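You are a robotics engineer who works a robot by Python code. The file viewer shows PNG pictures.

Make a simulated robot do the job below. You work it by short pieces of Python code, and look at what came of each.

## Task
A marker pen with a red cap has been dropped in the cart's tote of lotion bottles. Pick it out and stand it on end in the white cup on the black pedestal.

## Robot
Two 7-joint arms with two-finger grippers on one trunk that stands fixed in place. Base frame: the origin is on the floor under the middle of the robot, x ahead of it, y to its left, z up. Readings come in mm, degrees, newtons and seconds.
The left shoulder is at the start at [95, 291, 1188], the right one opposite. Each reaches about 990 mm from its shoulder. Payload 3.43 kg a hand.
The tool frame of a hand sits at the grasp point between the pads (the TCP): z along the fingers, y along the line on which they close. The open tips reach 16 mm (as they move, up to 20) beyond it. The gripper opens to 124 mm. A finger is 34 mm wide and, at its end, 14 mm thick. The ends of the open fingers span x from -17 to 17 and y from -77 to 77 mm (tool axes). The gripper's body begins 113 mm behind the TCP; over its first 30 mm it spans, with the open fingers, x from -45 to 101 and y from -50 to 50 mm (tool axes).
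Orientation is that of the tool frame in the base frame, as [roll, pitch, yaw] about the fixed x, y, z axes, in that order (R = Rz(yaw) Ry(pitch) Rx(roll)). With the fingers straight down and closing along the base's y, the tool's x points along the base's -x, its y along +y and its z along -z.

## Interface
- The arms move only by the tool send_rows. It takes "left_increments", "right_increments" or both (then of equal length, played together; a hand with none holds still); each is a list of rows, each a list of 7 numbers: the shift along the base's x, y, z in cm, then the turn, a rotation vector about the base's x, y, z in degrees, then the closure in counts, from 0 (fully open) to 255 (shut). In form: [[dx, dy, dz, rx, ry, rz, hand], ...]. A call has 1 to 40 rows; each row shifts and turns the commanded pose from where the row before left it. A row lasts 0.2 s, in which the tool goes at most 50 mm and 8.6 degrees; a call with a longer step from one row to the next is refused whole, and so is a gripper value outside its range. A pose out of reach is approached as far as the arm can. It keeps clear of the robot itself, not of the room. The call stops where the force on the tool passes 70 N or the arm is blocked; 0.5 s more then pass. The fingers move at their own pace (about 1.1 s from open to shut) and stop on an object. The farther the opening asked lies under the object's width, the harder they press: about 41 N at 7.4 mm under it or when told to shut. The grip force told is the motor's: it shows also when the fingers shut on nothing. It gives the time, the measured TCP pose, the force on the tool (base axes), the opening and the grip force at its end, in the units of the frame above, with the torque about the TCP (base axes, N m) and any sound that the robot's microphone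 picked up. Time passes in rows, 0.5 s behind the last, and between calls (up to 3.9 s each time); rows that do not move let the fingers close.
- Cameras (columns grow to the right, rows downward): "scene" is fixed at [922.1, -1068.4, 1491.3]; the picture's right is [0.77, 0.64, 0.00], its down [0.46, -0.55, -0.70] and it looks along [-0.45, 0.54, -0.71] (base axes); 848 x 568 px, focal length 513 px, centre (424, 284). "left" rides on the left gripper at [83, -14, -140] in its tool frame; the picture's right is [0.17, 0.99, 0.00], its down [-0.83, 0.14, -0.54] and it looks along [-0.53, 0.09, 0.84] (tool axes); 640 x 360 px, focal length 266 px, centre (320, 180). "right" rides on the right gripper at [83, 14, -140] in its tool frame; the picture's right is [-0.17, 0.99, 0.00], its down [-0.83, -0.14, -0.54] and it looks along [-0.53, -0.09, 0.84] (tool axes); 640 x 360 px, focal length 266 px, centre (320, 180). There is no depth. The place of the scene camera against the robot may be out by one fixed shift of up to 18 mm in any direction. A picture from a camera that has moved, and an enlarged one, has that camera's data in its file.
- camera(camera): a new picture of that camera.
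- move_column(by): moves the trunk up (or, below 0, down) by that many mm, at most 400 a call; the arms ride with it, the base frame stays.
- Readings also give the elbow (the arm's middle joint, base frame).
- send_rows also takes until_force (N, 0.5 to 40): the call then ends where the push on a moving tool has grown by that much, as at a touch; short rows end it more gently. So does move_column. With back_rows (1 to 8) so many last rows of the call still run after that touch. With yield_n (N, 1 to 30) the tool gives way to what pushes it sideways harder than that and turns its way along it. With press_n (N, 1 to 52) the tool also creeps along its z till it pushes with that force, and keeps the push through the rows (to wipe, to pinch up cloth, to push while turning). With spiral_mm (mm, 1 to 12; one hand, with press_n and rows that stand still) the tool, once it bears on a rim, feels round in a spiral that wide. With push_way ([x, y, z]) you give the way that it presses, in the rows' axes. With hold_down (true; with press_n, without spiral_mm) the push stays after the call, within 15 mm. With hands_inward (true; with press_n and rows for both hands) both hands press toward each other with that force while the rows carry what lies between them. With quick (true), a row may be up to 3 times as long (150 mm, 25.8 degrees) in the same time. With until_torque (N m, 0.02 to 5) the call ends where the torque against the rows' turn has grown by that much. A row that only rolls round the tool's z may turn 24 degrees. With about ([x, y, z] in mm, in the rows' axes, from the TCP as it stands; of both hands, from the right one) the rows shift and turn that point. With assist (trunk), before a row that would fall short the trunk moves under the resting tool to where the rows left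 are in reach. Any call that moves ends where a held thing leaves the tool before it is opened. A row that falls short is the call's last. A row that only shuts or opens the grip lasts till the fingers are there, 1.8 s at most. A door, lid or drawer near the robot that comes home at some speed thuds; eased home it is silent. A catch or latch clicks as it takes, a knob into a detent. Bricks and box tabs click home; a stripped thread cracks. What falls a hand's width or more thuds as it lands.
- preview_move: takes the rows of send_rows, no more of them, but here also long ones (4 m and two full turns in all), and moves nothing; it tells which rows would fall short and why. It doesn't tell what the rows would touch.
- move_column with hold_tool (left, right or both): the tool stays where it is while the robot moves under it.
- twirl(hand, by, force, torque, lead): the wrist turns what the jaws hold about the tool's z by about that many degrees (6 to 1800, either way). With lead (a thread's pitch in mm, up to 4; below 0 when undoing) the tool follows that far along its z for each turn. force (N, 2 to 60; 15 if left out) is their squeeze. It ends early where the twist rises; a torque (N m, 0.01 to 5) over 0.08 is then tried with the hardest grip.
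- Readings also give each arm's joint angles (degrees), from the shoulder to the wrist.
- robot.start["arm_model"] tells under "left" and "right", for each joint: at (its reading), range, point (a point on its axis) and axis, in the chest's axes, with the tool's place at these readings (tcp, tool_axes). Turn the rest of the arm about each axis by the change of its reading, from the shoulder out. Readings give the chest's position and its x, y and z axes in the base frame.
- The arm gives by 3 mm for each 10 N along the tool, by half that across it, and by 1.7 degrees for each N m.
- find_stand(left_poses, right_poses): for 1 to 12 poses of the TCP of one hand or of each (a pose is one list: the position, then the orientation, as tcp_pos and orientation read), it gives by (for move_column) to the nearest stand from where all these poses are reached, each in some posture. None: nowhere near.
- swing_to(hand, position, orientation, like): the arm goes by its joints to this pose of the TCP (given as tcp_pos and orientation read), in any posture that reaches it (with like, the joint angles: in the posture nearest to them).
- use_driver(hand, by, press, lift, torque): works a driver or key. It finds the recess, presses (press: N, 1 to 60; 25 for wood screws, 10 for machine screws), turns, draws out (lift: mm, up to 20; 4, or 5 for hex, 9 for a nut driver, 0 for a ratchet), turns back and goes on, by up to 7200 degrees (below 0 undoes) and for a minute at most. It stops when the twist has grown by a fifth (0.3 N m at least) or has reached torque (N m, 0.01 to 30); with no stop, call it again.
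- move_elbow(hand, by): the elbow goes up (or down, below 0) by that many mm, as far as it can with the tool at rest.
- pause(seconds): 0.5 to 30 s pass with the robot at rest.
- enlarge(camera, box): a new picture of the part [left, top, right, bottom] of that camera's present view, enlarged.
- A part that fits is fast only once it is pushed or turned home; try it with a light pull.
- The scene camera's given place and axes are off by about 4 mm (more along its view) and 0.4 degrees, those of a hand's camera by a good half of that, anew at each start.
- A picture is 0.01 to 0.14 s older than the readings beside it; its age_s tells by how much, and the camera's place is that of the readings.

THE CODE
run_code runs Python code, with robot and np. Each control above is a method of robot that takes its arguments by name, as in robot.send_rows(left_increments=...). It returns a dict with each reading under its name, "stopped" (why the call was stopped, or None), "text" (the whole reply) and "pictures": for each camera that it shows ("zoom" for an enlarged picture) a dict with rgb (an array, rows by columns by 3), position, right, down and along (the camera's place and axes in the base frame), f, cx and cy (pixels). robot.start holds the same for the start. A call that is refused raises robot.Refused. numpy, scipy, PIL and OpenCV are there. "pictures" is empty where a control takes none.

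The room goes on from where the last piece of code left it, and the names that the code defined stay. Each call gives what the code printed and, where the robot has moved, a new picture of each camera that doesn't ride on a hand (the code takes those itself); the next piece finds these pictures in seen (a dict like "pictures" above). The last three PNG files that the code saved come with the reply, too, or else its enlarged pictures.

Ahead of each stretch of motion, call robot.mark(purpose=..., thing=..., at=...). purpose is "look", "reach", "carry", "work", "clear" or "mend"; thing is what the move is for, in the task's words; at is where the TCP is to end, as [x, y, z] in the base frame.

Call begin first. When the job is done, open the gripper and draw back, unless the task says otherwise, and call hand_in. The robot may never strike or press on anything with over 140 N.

Request:
begin()

```text
The code runs in /workdir/runs/start0.
t: 0.0
left_tcp_pos: [512.8, -4.2, 1070.8]
left_orientation: [180.0, 0.0, 180.0]
left_wrist_force: [-0.1, 0.0, 0.4]
left_torque: [-0.02, -0.01, 0.02]
left_width: 124.0
left_gripper_force: 0.1
left_joint angles: [169.1, -0.8, -114.4, 95.1, -60.3, 43.0, -172.5]
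left_elbow: [373.3, 254.7, 1451.0]
right_tcp_pos: [381.3, -562.8, 989.3]
right_orientation: [180.0, 0.0, 179.9]
right_wrist_force: [-0.3, 0.9, -0.6]
right_torque: [-0.03, 0.02, 0.02]
right_width: 124.1
right_gripper_force: 0.2
right_joint angles: [38.4, 119.0, -6.8, 123.2, -72.0, 23.0, 123.9]
right_elbow: [111.1, -628.0, 1373.7]
trunk travel left (down, up): [-341.0, 250.0]
chest position: [79.0, -0.4, 1200.3]
chest axes: [[0.8312, 0.0, -0.556], [0.0, 1.0, 0.0], [0.556, 0.0, 0.8312]]
at 0 s; pictures: scene
```

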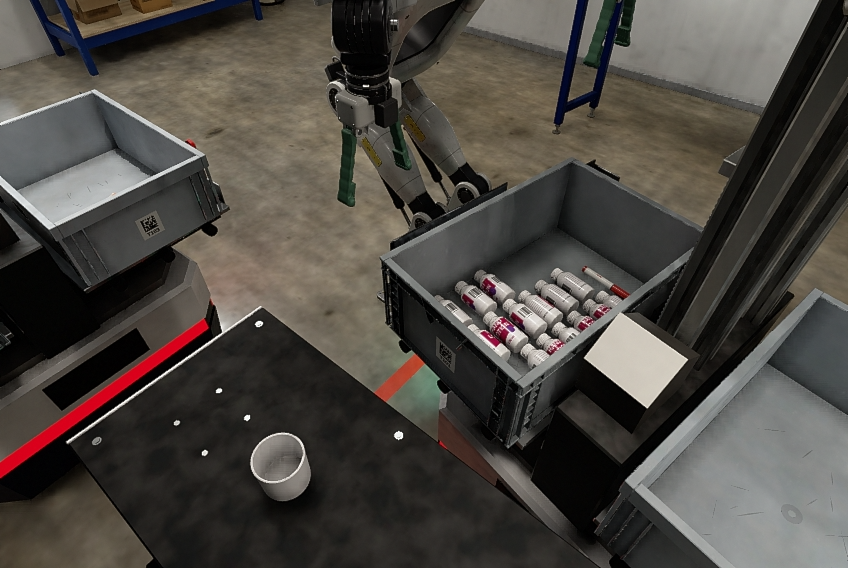

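```python
from PIL import Image
print(robot.start.keys())
print(robot.start['arm_model'])
def save(p,name): Image.fromarray(np.asarray(p['rgb']).astype(np.uint8)).save(name)
def info(p): print({k:(np.round(v,4).tolist() if not isinstance(v,str) else v) for k,v in p.items() if k!='rgb'})
S0=robot.start['pictures']['scene']; info(S0)
L0=robot.camera(camera='left')['pictures']['left']; info(L0); save(L0,'l0.png')
R0=robot.camera(camera='right')['pictures']['right']; info(R0); save(R0,'r0.png')
Z=robot.enlarge(camera='scene',box=[540,240,680,334])['pictures']['zoom']; info(Z); save(Z,'z0.png')
```

```text
dict_keys(['stopped', 'text', 't', 'left_tcp_pos', 'left_orientation', 'left_wrist_force', 'left_torque', 'left_width', 'left_gripper_force', 'left_joint angles', 'left_elbow', 'right_tcp_pos', 'right_orientation', 'right_wrist_force', 'right_torque', 'right_width', 'right_gripper_force', 'right_joint angles', 'right_elbow', 'trunk travel left (down, up)', 'chest position', 'chest axes', 'pictures', 'arm_model'])
{'left': {'at': [169.11, -0.85, -114.4, 95.12, -60.33, 42.97, -172.46], 'range': [[-66.0, 170.0], [-23.0, 147.0], [-147.0, 147.0], [2.0, 144.0], [-84.0, 84.0], [-115.0, 115.0], [-172.0, 172.0]], 'point': [[20.0, 216.0, 0.0], [20.0, 291.0, 0.0], [41.8, 289.3, 113.4], [105.6, 256.0, 374.9], [218.6, 4.0, 357.0], [296.3, -3.2, 338.3], [326.9, -3.2, 292.6]], 'axis': [[0.0, -1.0, 0.0], [-0.982, 0.0, 0.1888], [-0.1888, 0.0148, -0.9819], [0.8954, 0.4131, -0.166], [-0.2241, 0.096, -0.9698], [0.109, 0.9914, 0.073], [-0.5559, -0.0001, 0.8312]], 'slides': [False, False, False, False, False, False, False], 'tcp': [432.5, -3.2, 134.6], 'tool_axes': [[-0.8312, -0.0001, -0.5559], [-0.0002, 1.0, 0.0], [0.5559, 0.0001, -0.8312]]}, 'right': {'at': [38.36, 118.98, -6.81, 123.19, -71.99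, 23.01, 123.95], 'range': [[-66.0, 170.0], [-23.0, 147.0], [-147.0, 147.0], [2.0, 144.0], [-84.0, 84.0], [-115.0, 115.0], [-172.0, 172.0]], 'point': [[20.0, -216.1, 0.0], [20.0, -291.0, 0.0], [-14.7, -392.0, 43.9], [-68.6, -629.4, 163.4], [177.3, -535.5, 248.9], [232.9, -561.6, 197.2], [263.5, -561.6, 151.5]], 'axis': [[0.0, -1.0, 0.0], [-0.7841, 0.0, -0.6206], [-0.3007, -0.8748, 0.3799], [-0.4461, 0.4811, 0.7547], [0.2098, -0.7636, 0.6107], [0.6896, 0.5583, 0.4612], [0.556, 0.0, -0.8312]], 'slides': [False, False, False, False, False, False, False], 'tcp': [369.2, -561.6, -6.4], 'tool_axes': [[-0.8312, 0.0001, -0.556], [0.0001, 1.0, 0.0], [0.556, 0.0, -0.8312]]}}
{'position': [922.1, -1068.4, 1491.3], 'right': [0.768, 0.6404, 0.0], 'down': [0.457, -0.548, -0.7006], 'along': [-0.4487, 0.5381, -0.7136], 'f': 513.0, 'cx': 424.0, 'cy': 284.0, 'age_s': 0.131}
{'position': [429.4, -16.5, 1210.8], 'right': [-0.1641, 0.9865, -0.0], 'down': [0.8311, 0.1383, 0.5386], 'along': [0.5313, 0.0884, -0.8426], 'f': 266.5, 'cx': 320.0, 'cy': 180.0, 'age_s': 0.14}
{'position': [299.6, -547.5, 1127.3], 'right': [0.1657, 0.9862, -0.0014], 'down': [0.83, -0.1386, 0.5404], 'along': [0.5327, -0.0907, -0.8414], 'f': 266.5, 'cx': 320.0, 'cy': 180.0, 'age_s': 0.14}
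{'position': [922.1, -1068.4, 1491.3], 'right': [0.768, 0.6404, 0.0], 'down': [0.457, -0.548, -0.7006], 'along': [-0.4487, 0.5381, -0.7136], 'f': 3100.1, 'cx': -699.9, 'cy': 265.9, 'age_s': 0.131}
at 0 s; pictures: l0.png, r0.png, z0.png
```

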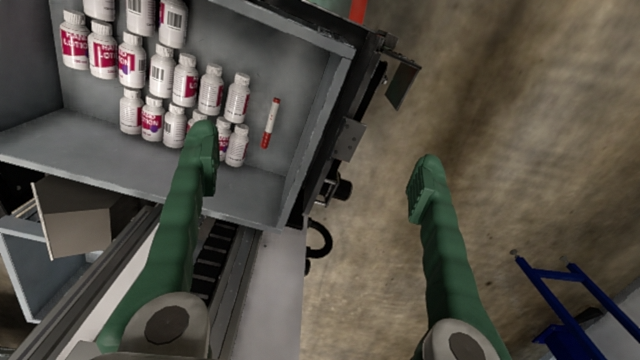

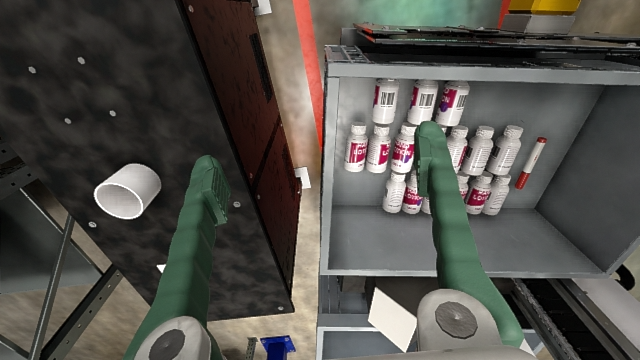

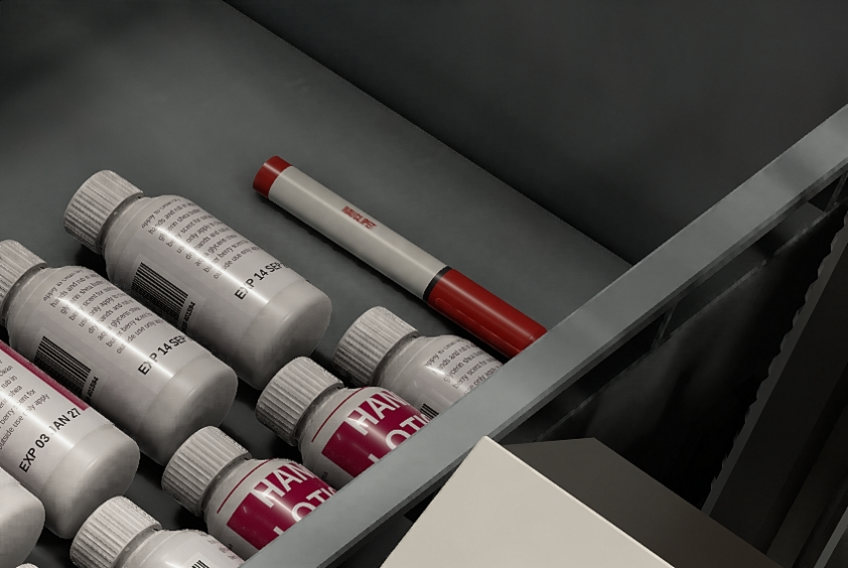

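```python
ZL=robot.enlarge(camera='left',box=[210,85,350,165])['pictures']['zoom']; info(ZL); save(ZL,'zl.png')
ZR=robot.enlarge(camera='right',box=[465,125,605,205])['pictures']['zoom']; info(ZR); save(ZR,'zr.png')
ZRc=robot.enlarge(camera='right',box=[60,150,200,230])['pictures']['zoom']; info(ZRc); save(ZRc,'zrc.png')
```

```text
{'position': [429.4, -16.5, 1210.8], 'right': [-0.1641, 0.9865, -0.0], 'down': [0.8311, 0.1383, 0.5386], 'along': [0.5313, 0.0884, -0.8426], 'f': 1199.0, 'cx': 500.0, 'cy': 427.5, 'age_s': 0.14}
{'position': [299.6, -547.5, 1127.3], 'right': [0.1657, 0.9862, -0.0014], 'down': [0.83, -0.1386, 0.5404], 'along': [0.5327, -0.0907, -0.8414], 'f': 1199.0, 'cx': -647.5, 'cy': 247.5, 'age_s': 0.14}
{'position': [299.6, -547.5, 1127.3], 'right': [0.1657, 0.9862, -0.0014], 'down': [0.83, -0.1386, 0.5404], 'along': [0.5327, -0.0907, -0.8414], 'f': 1199.0, 'cx': 1175.0, 'cy': 135.0, 'age_s': 0.14}
at 0 s; pictures: zl.png, zr.png, zrc.png
```

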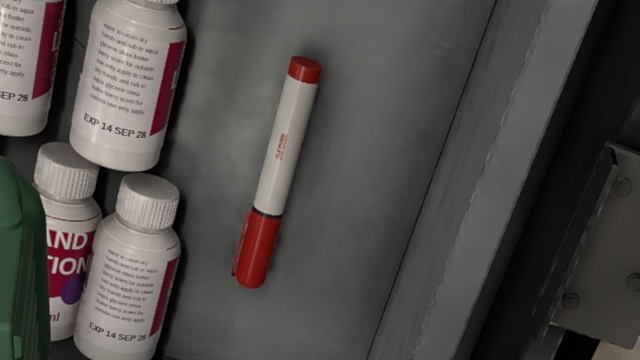

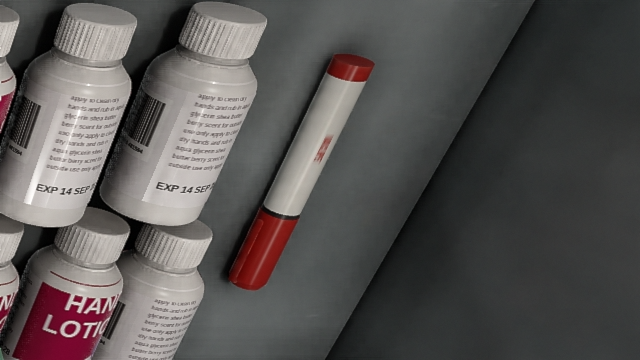

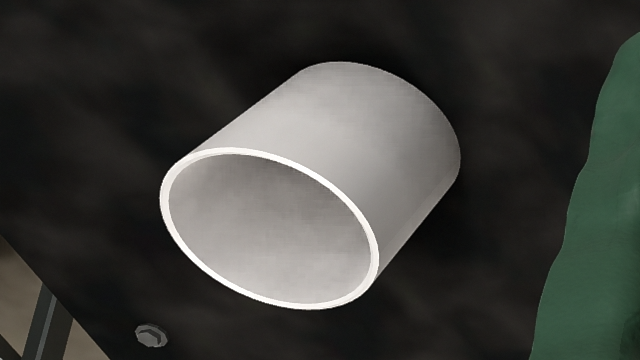

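```python
ZSc=robot.enlarge(camera='scene',box=[210,420,352,515])['pictures']['zoom']; info(ZSc); save(ZSc,'zsc.png')
ZSt=robot.enlarge(camera='scene',box=[360,140,780,422])['pictures']['zoom']; info(ZSt); save(ZSt,'zst.png')
```

```text
{'position': [922.1, -1068.4, 1491.3], 'right': [0.768, 0.6404, 0.0], 'down': [0.457, -0.548, -0.7006], 'along': [-0.4487, 0.5381, -0.7136], 'f': 3063.8, 'cx': 1278.0, 'cy': -811.8, 'age_s': 0.131}
{'position': [922.1, -1068.4, 1491.3], 'right': [0.768, 0.6404, 0.0], 'down': [0.457, -0.548, -0.7006], 'along': [-0.4487, 0.5381, -0.7136], 'f': 1033.4, 'cx': 129.9, 'cy': 290.0, 'age_s': 0.131}
at 0 s; pictures: zsc.png, zst.png
```

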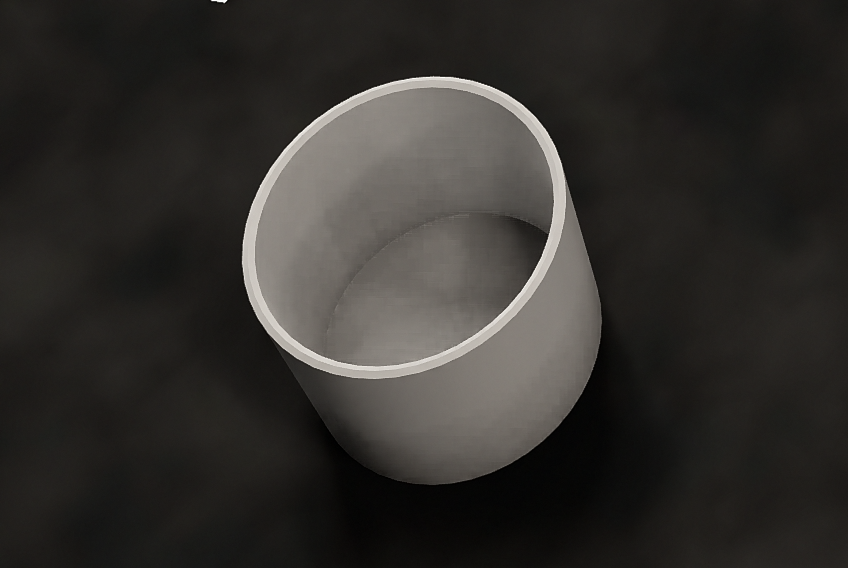

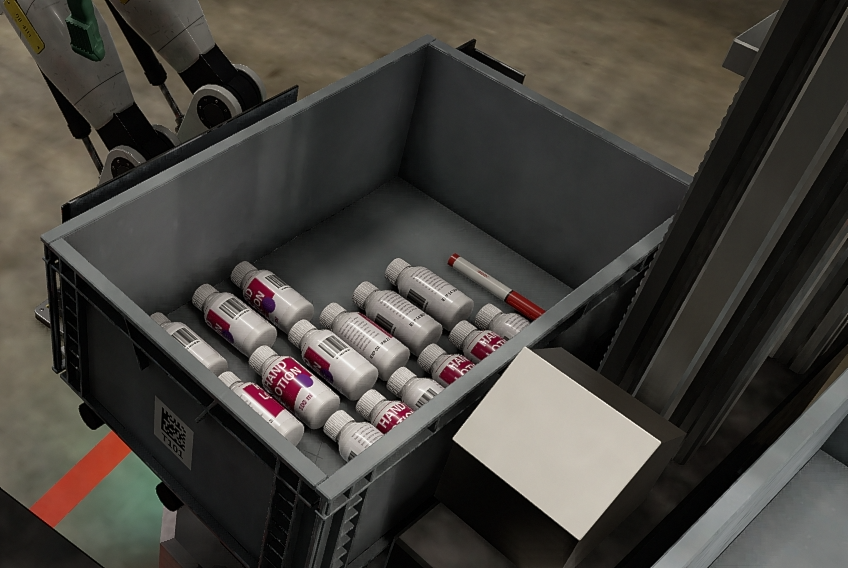

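```python
def ray(p,u,v):
    d=np.array(p['along'])+np.array(p['right'])*(u-p['cx'])/p['f']+np.array(p['down'])*(v-p['cy'])/p['f']
    return np.array(p['position'],float),d/np.linalg.norm(d)
def tri(*obs):
    A=np.zeros((3,3));b=np.zeros(3);rs=[]
    for p,u,v in obs:
        o,d=ray(p,u,v);M=np.eye(3)-np.outer(d,d);A+=M;b+=M@o;rs.append((o,M))
    x=np.linalg.solve(A,b)
    return np.round(x,1),[round(float(np.linalg.norm(M@(x-o))),1) for o,M in rs]
def onz(p,u,v,z):
    o,d=ray(p,u,v);return np.round(o+d*(z-o[2])/d[2],1)
def proj(p,x):
    r=np.array(x,float)-np.array(p['position']);z=r@np.array(p['along'])
    return np.array([p['cx']+p['f']*(r@np.array(p['right']))/z,p['cy']+p['f']*(r@np.array(p['down']))/z])
print('tail',tri((ZL,306,65),(ZR,352,62)),tri((ZL,306,65),(ZR,352,62),(Z,265,172)))
print('band',tri((ZL,267,213),(ZR,281,213)),tri((ZL,267,213),(ZR,281,213),(Z,438,285)))
print('cap end',tri((ZL,249,284),(ZR,246,282)))
# tote corners
print('near-left rim outer',tri((L0,355,50),(ZSt,430,36)))
print('far-left rim outer',tri((L0,284,229),(R0,607,277)))
print('near-right rim outer',tri((R0,327,62),(ZSt,42,237)))
print('far-right rim outer',tri((R0,320,274),(ZSt,328,503)))
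print('floor near-left',onz(ZSt,399,176,610))
import cv2
from scipy.optimize import least_squares
def fitcirc(obs):
    def res(x):
        r=[]
        for p,pts in obs:
            for u,v in pts:
                o,d=ray(p,u,v);q=o+d*(x[2]-o[2])/d[2]
                r.append(np.linalg.norm(q[:2]-x[:2])-x[3])
        return r
    s=least_squares(res,[450,-900,800,40]);return s.x,np.round(s.fun,1)
print(fitcirc([(ZSc,[(435,76),(243,262),(372,378),(566,195),(300,131),(515,307)]),(ZRc,[(160,198),(225,148),(379,258),(312,309)])]))
```

```text
tail (array([628. , -89.6, 564.1]), [1.4, 1.4]) (array([625.9, -87.7, 576.9]), [3.1, 9.6, 10.8])
band (array([ 715.1, -104.8,  566.1]), [1.0, 1.0]) (array([ 712. , -102.9,  577.8]), [2.9, 8.7, 10.0])
cap end (array([ 761.4, -112.4,  565.3]), [0.3, 0.3])
near-left rim outer (array([476.1,  44.7, 786.4]), [7.4, 7.4])
far-left rim outer (array([863.4, -30. , 761.6]), [5.6, 5.6])
near-right rim outer (array([ 358.2, -542.4,  785.8]), [7.9, 7.9])
far-right rim outer (array([ 747.9, -618.6,  778. ]), [5.4, 5.4])
floor near-left [507.8  -8.4 610. ]
(array([ 522.69007251, -938.3236001 ,  756.08264116,   39.72039963]), array([ 0.8, -2.8,  0.2,  3.4, -1.4,  1.3,  3.2,  0.8, -3.8, -1.6]))
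at 0 s; pictures: none, as the robot has not moved
```

```python
ZF=robot.enlarge(camera='scene',box=[300,120,442,215])['pictures']['zoom']; save(ZF,'a.png')
ZF2=robot.enlarge(camera='scene',box=[540,0,682,95])['pictures']['zoom']; save(ZF2,'b.png')
ZB=robot.enlarge(camera='right',box=[0,0,320,180])['pictures']['zoom']; save(ZB,'c.png')
for s in (-1,1):
    print(proj(ZF,[381.3,-562.8+s*69,989.3-16]),proj(ZF2,[512.8,-4.2+s*69,1070.8-16]))
```

```text
[249.64843857 533.12612232] [267.4234417  427.83639126]
[583.03475272 317.67684842] [447.95083273 303.36901828]
at 0 s; pictures: a.png, b.png, c.png
```

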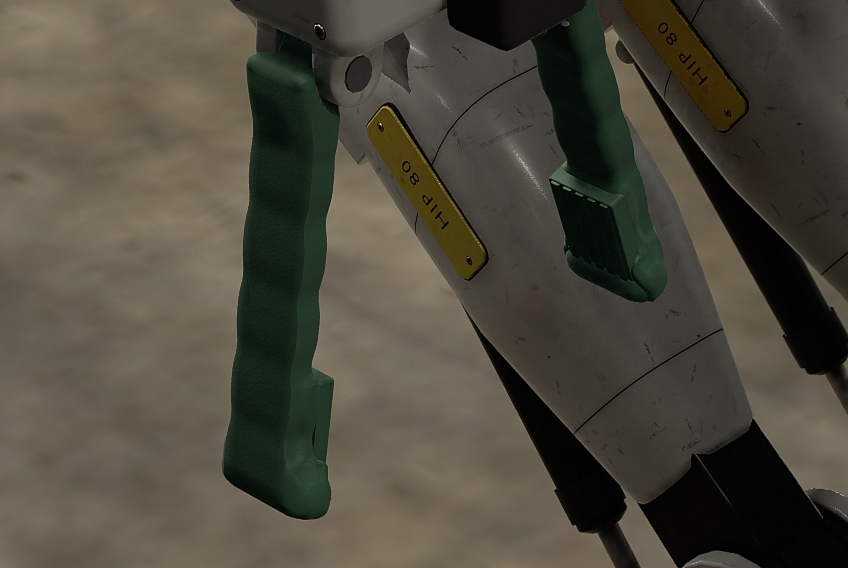

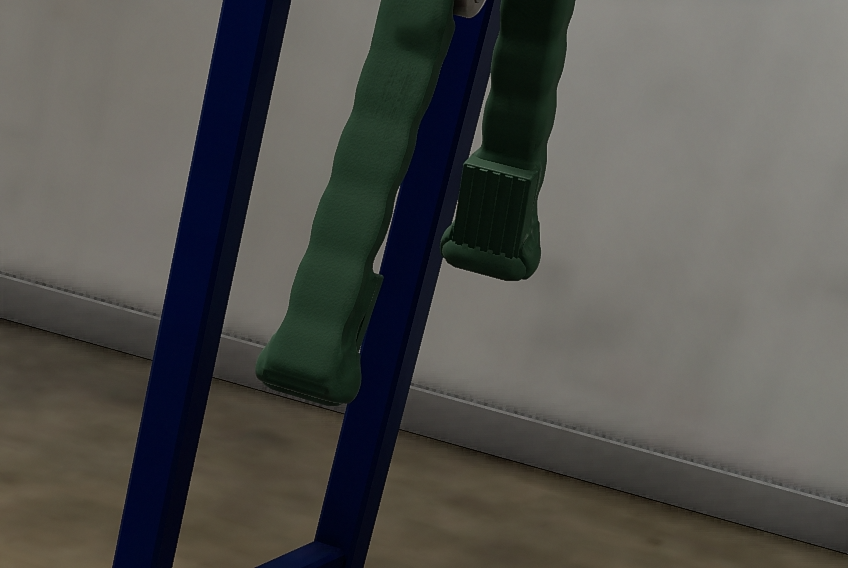

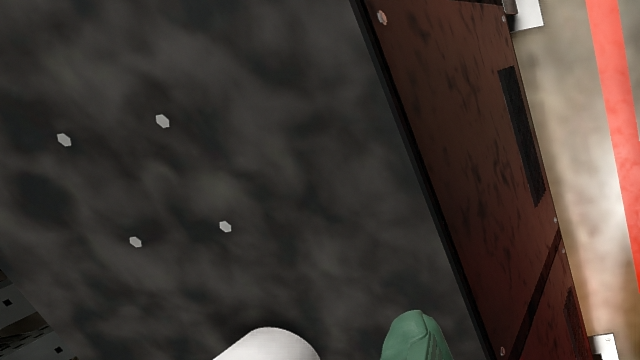

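```python
from scipy.spatial.transform import Rotation as Rot
def adj(p,dp,dr):
    q=dict(p);Rm=Rot.from_rotvec(np.radians(dr)).as_matrix()
    q['position']=np.array(p['position'])+dp
    for k in('right','down','along'):q[k]=Rm@np.array(p[k])
    return q
pts={
'tail':[('l',ZL,306,65),('r',ZR,352,62),('s',Z,265,172)],
'band':[('l',ZL,267,213),('r',ZR,281,213),('s',Z,440,287)],
'cap':[('l',ZL,249,284),('r',ZR,246,282)],
'NL':[('l',L0,355,50),('s',ZSt,430,36)],
'NR':[('r',R0,327,62),('s',ZSt,42,237)],
'FR':[('r',R0,320,274),('s',ZSt,328,503)],
'b1':[('r',ZB,64,140),('s',S0,177,423)],
'b2':[('r',ZB,162.5,121),('s',S0,219,391)],
'b3':[('r',ZB,135.5,242),('s',S0,205,453)],
'b4':[('r',ZB,225,227),('s',S0,247.5,418)],
'b5':[('r',R0,237,204.5),('s',S0,399,435.5)],
'bot1cap':[('l',ZL,149,187),('r',ZR,181,230)],
}
known=[(ZF,[381.3,-562.8-69,989.3-16],277,497),(ZF,[381.3,-562.8+69,989.3-16],617,281),(ZF2,[512.8,-4.2-69,1070.8-16],306,393),(ZF2,[512.8,-4.2+69,1070.8-16],488,271)]
names=list(pts)
x0=np.concatenate([np.zeros(18)]+[tri(*[(p,u,v) for c,p,u,v in pts[n]])[0] for n in names])
ix={'s':0,'l':6,'r':12}
def res(x):
    r=list(x[0:3]/12)+list(x[3:6]/0.3)+list(x[6:9]/2)+list(x[9:12]/0.2)+list(x[12:15]/2)+list(x[15:18]/0.2)
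    for i,n in enumerate(names):
        X=x[18+3*i:21+3*i]
        for c,p,u,v in pts[n]:
            k=ix[c];q=adj(p,x[k:k+3],x[k+3:k+6]);sig=max(1.0,p['f']/700)
            r+=list((proj(q,X)-[u,v])/sig)
    for p,X,u,v in known:
        r+=list((proj(adj(p,x[0:3],x[3:6]),X)-[u,v])/8)
    return np.array(r)
s=least_squares(res,x0);xb=s.x
print(np.round(xb[:18].reshape(-1,3),2),np.round(s.fun,1))
for i,n in enumerate(names):print(n,np.round(xb[18+3*i:21+3*i],1))
def A(c,p):k=ix[c];return adj(p,xb[k:k+3],xb[k+3:k+6])
cup,_=fitcirc([(A('s',ZSc),[(435,76),(243,262),(372,378),(566,195),(300,131),(515,307)]),(A('r',ZRc),[(160,198),(225,148),(379,258),(312,309)])]);print(cup,_)
```

```text
[[-0.9  -5.04 -4.31]
 [-0.25 -0.21  0.42]
 [ 0.86 -0.55 -0.01]
 [-0.1  -0.   -0.03]
 [-0.74  1.71  1.  ]
 [ 0.22  0.05 -0.02]] [-0.1 -0.4 -0.4 -0.8 -0.7  1.4  0.4 -0.3 -0.  -0.5 -0.  -0.2 -0.4  0.9
  0.5  1.1  0.3 -0.1 -0.3 -0.1  0.3 -0.1  0.3  0.6 -0.  -0.2 -0.   0.1
  0.2 -0.   0.4 -0.8 -0.1  0.8  0.2  0.6 -0.8 -0.1  0.7  0.3 -0.9  0.2
 -0.7 -0.4  0.4 -0.2 -0.  -0.   0.1  0.  -0.1 -0.   0.3  0.1  0.   0.
 -0.1 -0.  -0.  -0.   0.1  0.  -0.  -0.   0.  -0.  -0.3  0.8  0.1 -0.8
  0.6 -0.5 -0.2 -0.1  0.   0.   0.  -0.2]
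tail [625.  -90.3 572.1]
band [ 711.4 -105.2  573.7]
cap [ 757.3 -112.7  572.9]
NL [472.4  42.3 772.6]
NR [ 355.1 -544.8  771.4]
FR [ 748.5 -622.1  771.7]
b1 [  303.  -1008.9   677.1]
b2 [ 303.3 -923.6  676.4]
b3 [  388.2 -1009.    677.3]
b4 [ 388.9 -923.7  677.5]
b5 [ 614.4 -777.   678.4]
bot1cap [ 700.7 -167.7  589.7]
[ 524.17072777 -946.724136    747.65590944   39.98645974] [-0.3  0.1  0.5  0.2  0.2 -1.  -0.2 -0.2  0.5  0.1]
at 0 s; pictures: none, as the robot has not moved
```

```python
def big(p,name,k=2,g=1.0):
    a=(255*(np.asarray(p['rgb'])/255.)**g).astype(np.uint8)
    Image.fromarray(a).resize((int(a.shape[1]*k),int(a.shape[0]*k)),Image.LANCZOS).save(name)
ZL2=robot.enlarge(camera='left',box=[218,93,324,153])['pictures']['zoom']; big(ZL2,'a.png',2,0.7)
ZR2=robot.enlarge(camera='right',box=[478,133,584,193])['pictures']['zoom']; big(ZR2,'b.png',2,0.7)
ZG=robot.enlarge(camera='scene',box=[220,0,540,214])['pictures']['zoom']; big(ZG,'c.png',1.3,0.6)
```

```text
at 0 s; pictures: a.png, b.png, c.png
```

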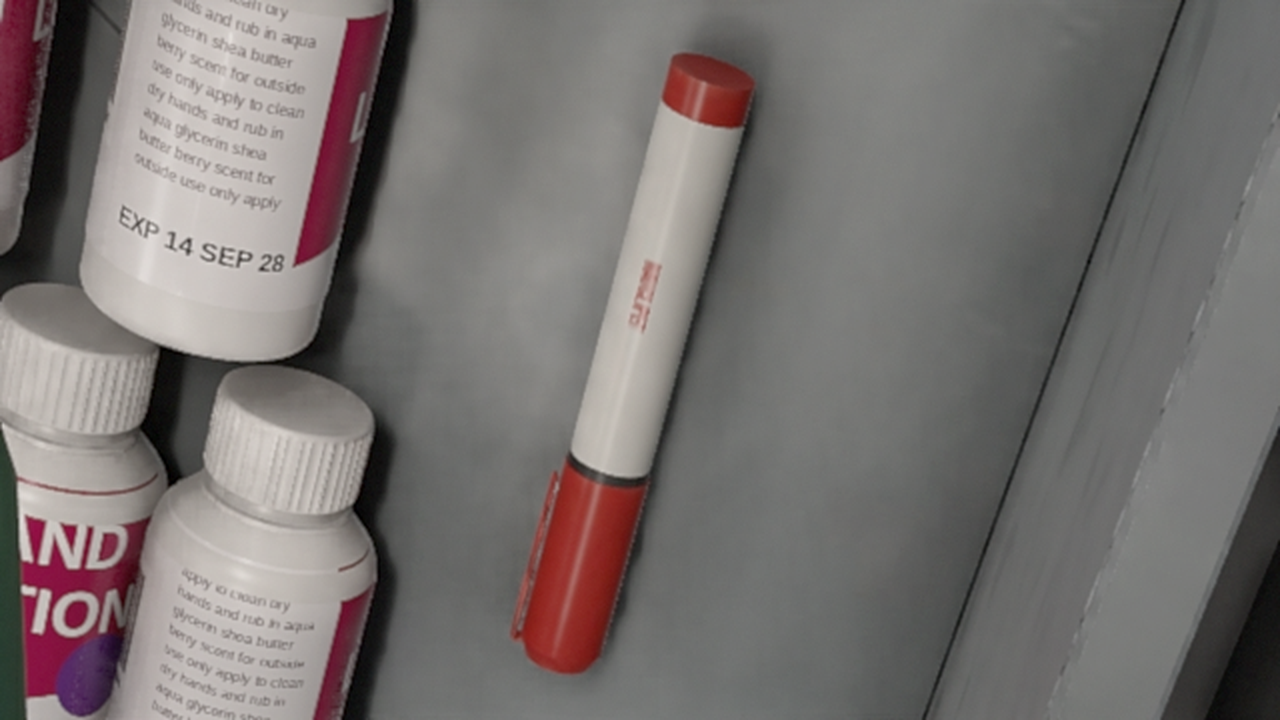

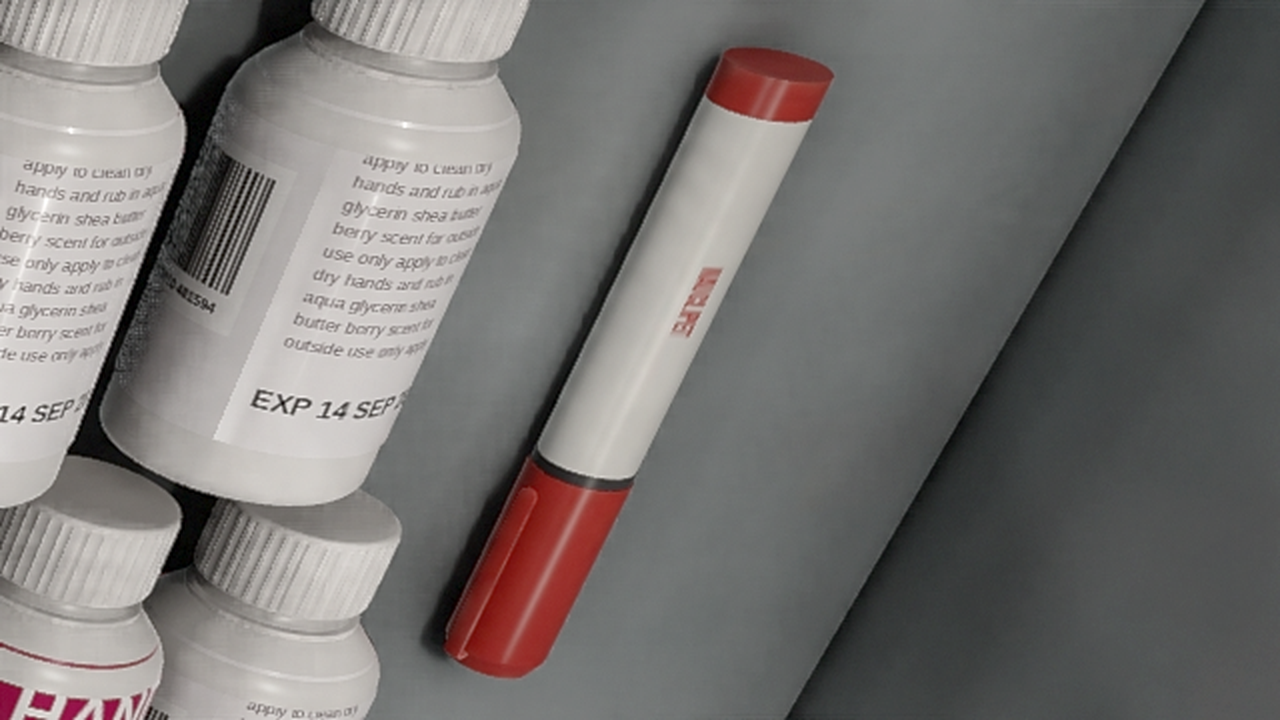

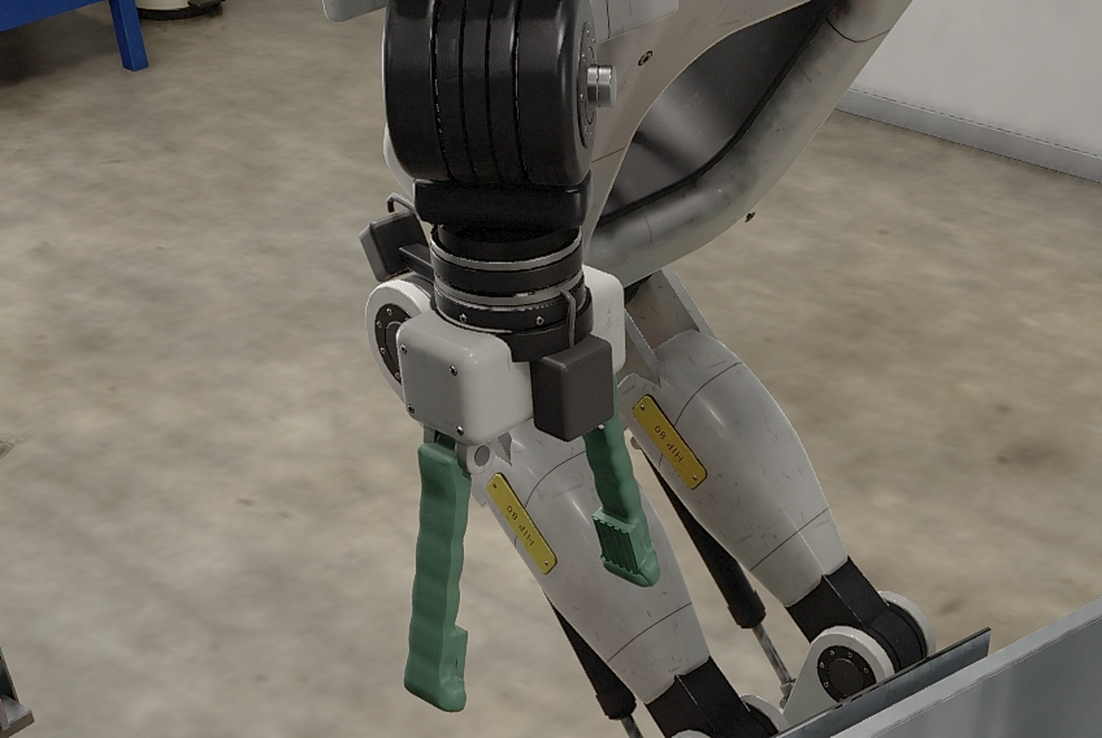

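```python
from PIL import ImageDraw
ZG=robot.enlarge(camera='scene',box=[290,40,432,135])['pictures']['zoom']
g=A('s',ZG)
a=(255*(np.asarray(ZG['rgb'])/255.)**0.55).astype(np.uint8);im=Image.fromarray(a);d=ImageDraw.Draw(im)
T=np.array([381.3,-562.8,989.3]);R=np.diag([-1,1,-1.])
def box(d,p,T,R,lo,hi,col):
    import itertools
    cs=list(itertools.product(*zip(lo,hi)))
    for i,c in enumerate(cs):
        for e in cs[i+1:]:
            if sum(np.array(c)!=np.array(e))==1:
                d.line([tuple(proj(p,T+R@np.array(c))),tuple(proj(p,T+R@np.array(e)))],fill=col)
box(d,g,T,R,(-45,-50,-143),(101,50,-113),'yellow')
c=proj(g,T+R@np.array([83,14,-140]));d.ellipse([c[0]-3,c[1]-3,c[0]+3,c[1]+3],fill='red')
im.save('a.png')
ZL3=robot.enlarge(camera='left',box=[180,140,360,241])['pictures']['zoom']; big(ZL3,'b.png',2,0.7)
ZR3=robot.enlarge(camera='right',box=[440,185,640,297])['pictures']['zoom']; big(ZR3,'c.png',2,0.7)
```

```text
at 0 s; pictures: a.png, b.png, c.png
```

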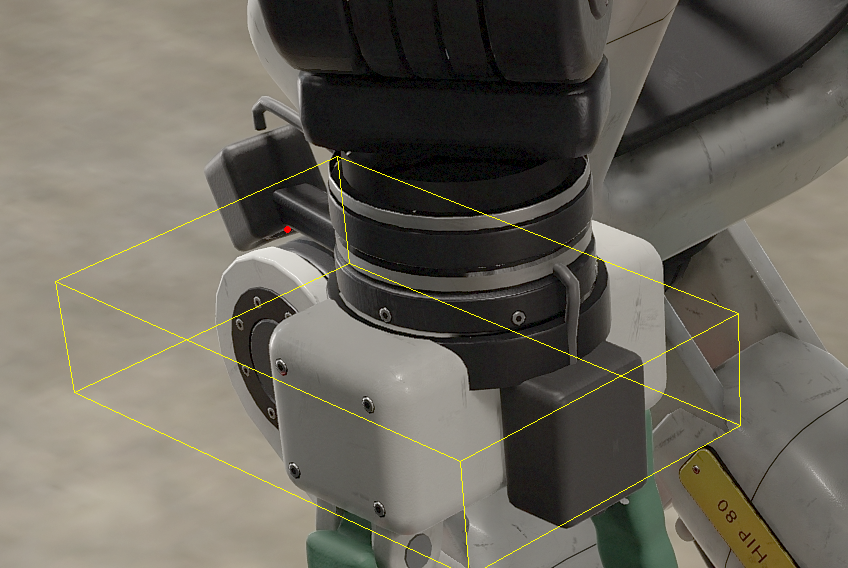

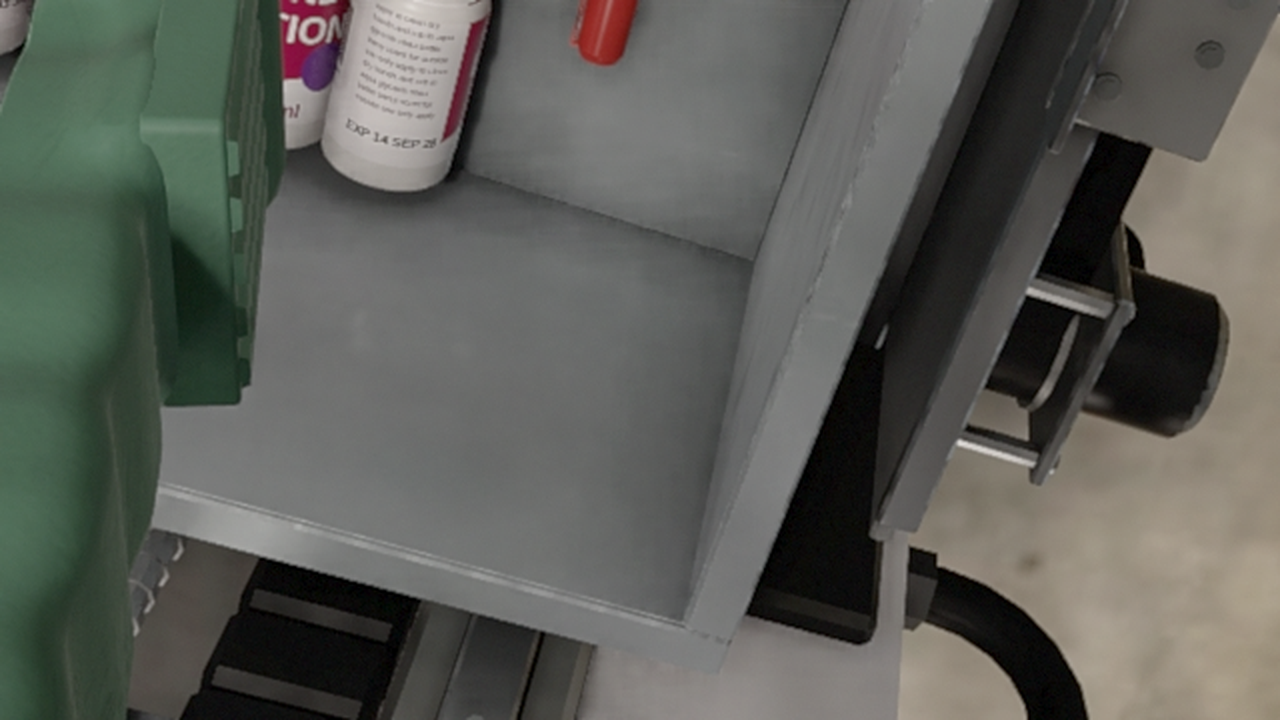

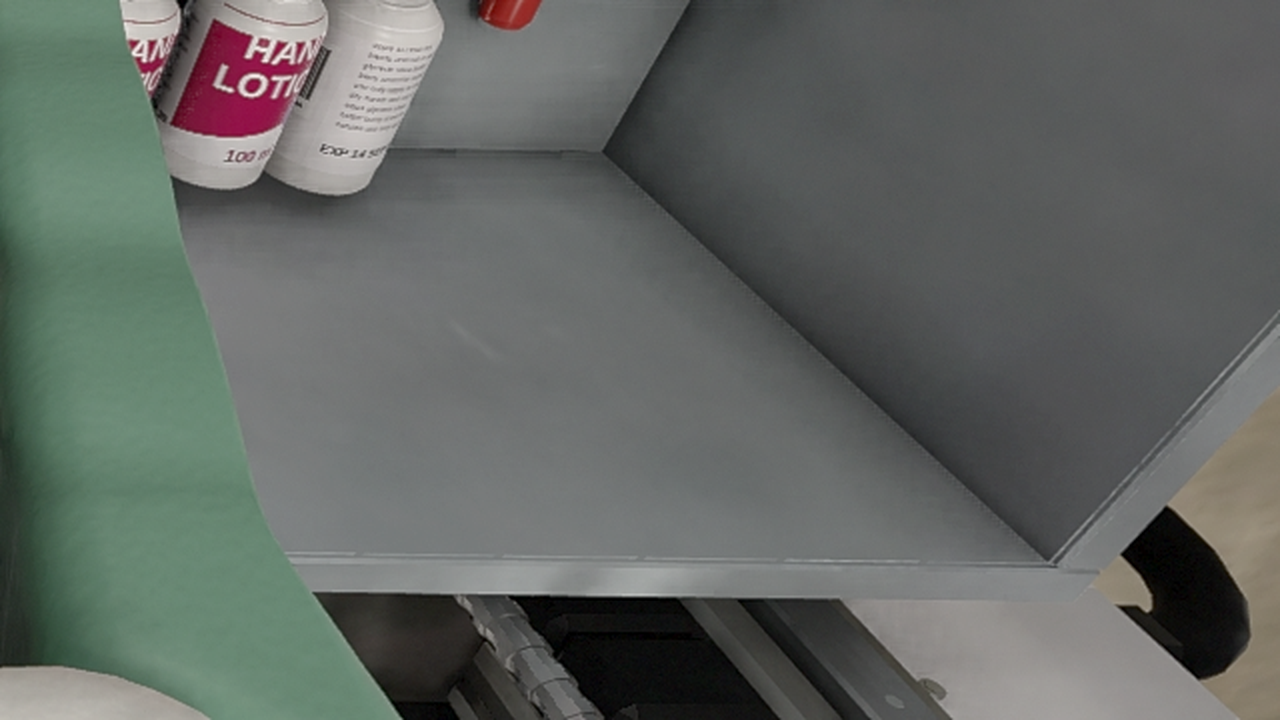

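```python
fc,e=tri((A('l',ZL3),753/2,261/2),(A('r',ZR3),604/2,152/2));print('floor corner',fc,e)
rc,e=tri((A('l',ZL3),686/2,622/2),(A('r',ZR3),1052/2,562/2));print('rim corner',rc,e)
tail,e=tri((A('l',ZL2),712/2,72/2),(A('r',ZR2),778/2,65/2));print('tail',tail,e)
band,e=tri((A('l',ZL2),608/2,468/2),(A('r',ZR2),583/2,467/2));print('band',band,e)
capE,e=tri((A('l',ZL2),563/2,657/2),(A('r',ZR2),495/2,661/2));print('cap',capE,e)
m=capE-tail;print(np.linalg.norm(m),np.degrees(np.arctan2(m[1],m[0])))
U=np.array([np.cos(np.radians(-11.2)),np.sin(np.radians(-11.2)),0]);V=np.array([-U[1],U[0],0])
for n,q in(('tail',tail),('band',band),('cap',capE),('fc',fc)):print(n,(q-rc)@U,(q-rc)@V)
print('bottle edges',[( np.round((onz(A('l',ZL2),u/2,v/2,z)-rc)@np.array([U,V]).T,1)) for u,v,z in((378,560,585),(322,310,589),(392,20,589))])
print('pedestal',onz(A('s',S0),261,307,675),onz(A('s',S0),68,441,675),onz(A('s',S0),598,566,675),onz(A('r',R0),292,315,675),onz(A('r',R0),177,0,675))
# cup inner floor and outer foot
c=A('s',ZSc);im=Image.fromarray(np.asarray(ZSc['rgb']).astype(np.uint8));d=ImageDraw.Draw(im)
def circ(d,p,c,r,z,col):
    d.line([tuple(proj(p,[c[0]+r*np.cos(t),c[1]+r*np.sin(t),z])) for t in np.linspace(0,2*np.pi,90)],fill=col)
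circ(d,c,cup,40,cup[2],'red');circ(d,c,cup,37,cup[2],'red');circ(d,c,cup,37,678,'yellow');circ(d,c,cup,40,673,'cyan');im.save('a.png')
c=A('r',ZRc);im=Image.fromarray(np.asarray(ZRc['rgb']).astype(np.uint8));d=ImageDraw.Draw(im)
circ(d,c,cup,40,cup[2],'red');circ(d,c,cup,37,cup[2],'red');circ(d,c,cup,40,673,'cyan');im.save('b.png')
```

```text
floor corner [842.1 -48.5 564.7] [0.1, 0.1]
rim corner [843.7 -46.1 772.6] [0.5, 0.5]
tail [624.1 -89.9 572.2] [0.2, 0.2]
band [ 710.8 -105.   572.9] [0.1, 0.1]
cap [ 756.9 -112.1  573.6] [0.3, 0.3]
134.6500649832743 -9.490305492498095
tail -206.91028753124772 -85.61969933220044
band -118.9285368590513 -83.59200392720167
cap -72.32744030379175 -81.60258193894022
fc -1.1033658056307962 -2.665067334790018
bottle edges [array([ -87. , -123.3]), array([-138.8, -145.3]), array([-200.4, -144.8])]
pedestal [ 192.7 -746.1  675. ] [  190.2 -1146.9   675. ] [ 968.2 -741.6  675. ] [1043.4 -754.9  675. ] [ 254.5 -741.6  675. ]
at 0 s; pictures: a.png, b.png
```

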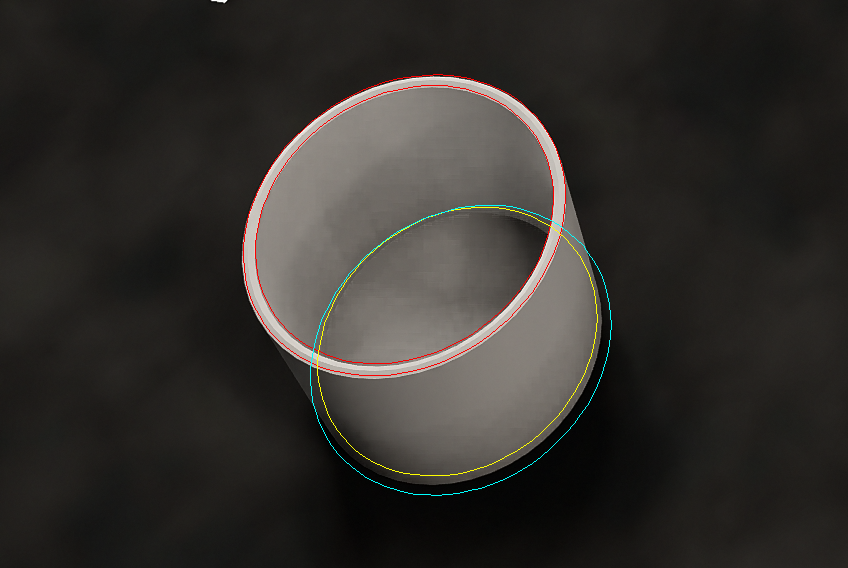

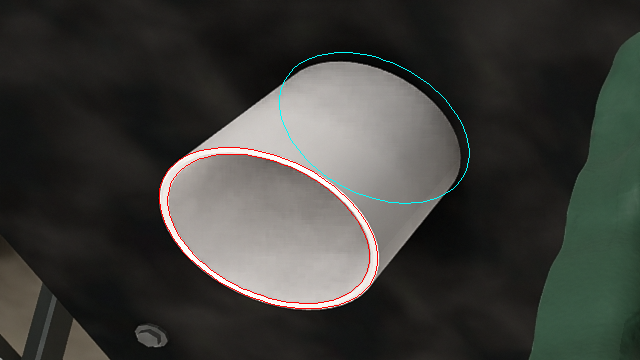

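```python
from scipy.spatial.transform import Slerp
def Rof(o):return Rot.from_euler('xyz',o,degrees=True)
def eul(R):return R.as_euler('xyz',degrees=True)
def toolR(yaw,pitch):
    # pitch: angle of tool z from straight down toward heading yaw; camera on the leading/top side
    h=np.array([np.cos(np.radians(yaw)),np.sin(np.radians(yaw)),0]);k=np.array([0,0,1.]);a=np.radians(pitch)
    z=h*np.sin(a)-k*np.cos(a);x=h*np.cos(a)+k*np.sin(a)
    return Rot.from_matrix(np.array([x,np.cross(z,x),z]).T)
def bez(P,s):
    P=[np.array(p,float) for p in P]
    while len(P)>1:P=[(1-s)*a+s*b for a,b in zip(P[:-1],P[1:])]
    return P[0]
def ease(n,r=0.2):
    t=(np.arange(n)+.5)/n;v=np.minimum(1,np.minimum(t,1-t)/r);v=np.sin(v*np.pi/2)
    return np.concatenate([[0],np.cumsum(v)/v.sum()]).clip(0,1)
def rows_of(poses,hands):
    out=[]
    for i in range(1,len(poses)):
        dp=(poses[i][0]-poses[i-1][0])/10;dr=np.degrees((poses[i][1]*poses[i-1][1].inv()).as_rotvec())
        h=hands[i-1] if hasattr(hands,'__len__') else hands
        out.append([float(v) for v in list(dp)+list(dr)]+[int(round(h))])
    return out
def mx(rows):r=np.array(rows);return np.linalg.norm(r[:,:3],axis=1).max()*10,np.linalg.norm(r[:,3:6],axis=1).max()
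md=m/np.linalg.norm(m);G=tail+md*103
Rg=toolR(-9.5,8);zg=Rg.as_matrix()[:,2]
Tg=G-zg*13;Tpre=Tg-zg*75;print(G,Tg,Tpre,eul(Rg))
P0=np.array(robot.start['right_tcp_pos']);Rs=Rof(robot.start['right_orientation'])
ss=ease(26)
poses=[(bez([P0,[520,-400,950],Tpre+[-25,-35,130],Tpre],s),toolR(179.9+170.6*s,8*s)) for s in ss]
rows1=rows_of(poses,[178*min(1,s*1.5) for s in ss[1:]]);print(mx(rows1))
print(robot.preview_move(right_increments=rows1+rows_of([(Tpre,Rg),(Tg,Rg)],178))['text'])
for yaw in(-60,-75,-90):
    Rp=toolR(yaw,98);Tp=np.array([cup[0],cup[1],781])-Rp.as_matrix()[:,2]*13
    pp=poses[::4]+[(Tpre,Rg),(Tg,Rg),(Tpre,Rg),(np.array([670,-250,860.]),toolR(-20,25)),(np.array([620,-600,920.]),toolR((yaw-20)/2,65)),(Tp+[0,0,110],Rp),(Tp,Rp),(Tp-Rp.as_matrix()[:,2]*70+[0,0,30],Rp)]
    print(yaw,robot.preview_move(right_increments=rows_of(pp,178))['text'])
```

```text
[ 725.68480058 -106.88179648  573.2709241 ] [ 723.90036305 -106.58318405  586.144409  ] [ 713.60553113 -104.86042002  660.41451415] [180.   -8.   -9.5]
(np.float64(34.85873694017058), np.float64(7.677621332378817))
right hand would fall short: row 14, 15, 16, 17, 18, 19, 20, 21, 22, 23, 24, 25, 26, 27 (row 14: joint 2, 5 at its end (1 is at the shoulder); short by 23.0 mm and 5.0 degrees; another posture of the arm reaches the last pose; with assist the robot looks for a place from which the rows are in reach)
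-60 right hand would fall short: row 4, 5, 6, 7, 8, 9, 10, 11, 13, 14 (row 4: joint 2, 5 at its end (1 is at the shoulder); short by 86.0 mm and 19.0 degrees; another posture of the arm reaches the last pose; with assist the robot looks for a place from which the rows are in reach)
-75 right hand would fall short: row 4, 5, 6, 7, 8, 9, 10, 11, 13, 14 (row 4: joint 2, 5 at its end (1 is at the shoulder); short by 86.0 mm and 19.0 degrees; another posture of the arm reaches the last pose; with assist the robot looks for a place from which the rows are in reach)
-90 right hand would fall short: row 4, 5, 6, 7, 8, 9, 10, 11, 12, 13, 14 (row 4: joint 2, 5 at its end (1 is at the shoulder); short by 86.0 mm and 19.0 degrees; another posture of the arm reaches the last pose; with assist the robot looks for a place from which the rows are in reach)
at 0 s; pictures: scene
```

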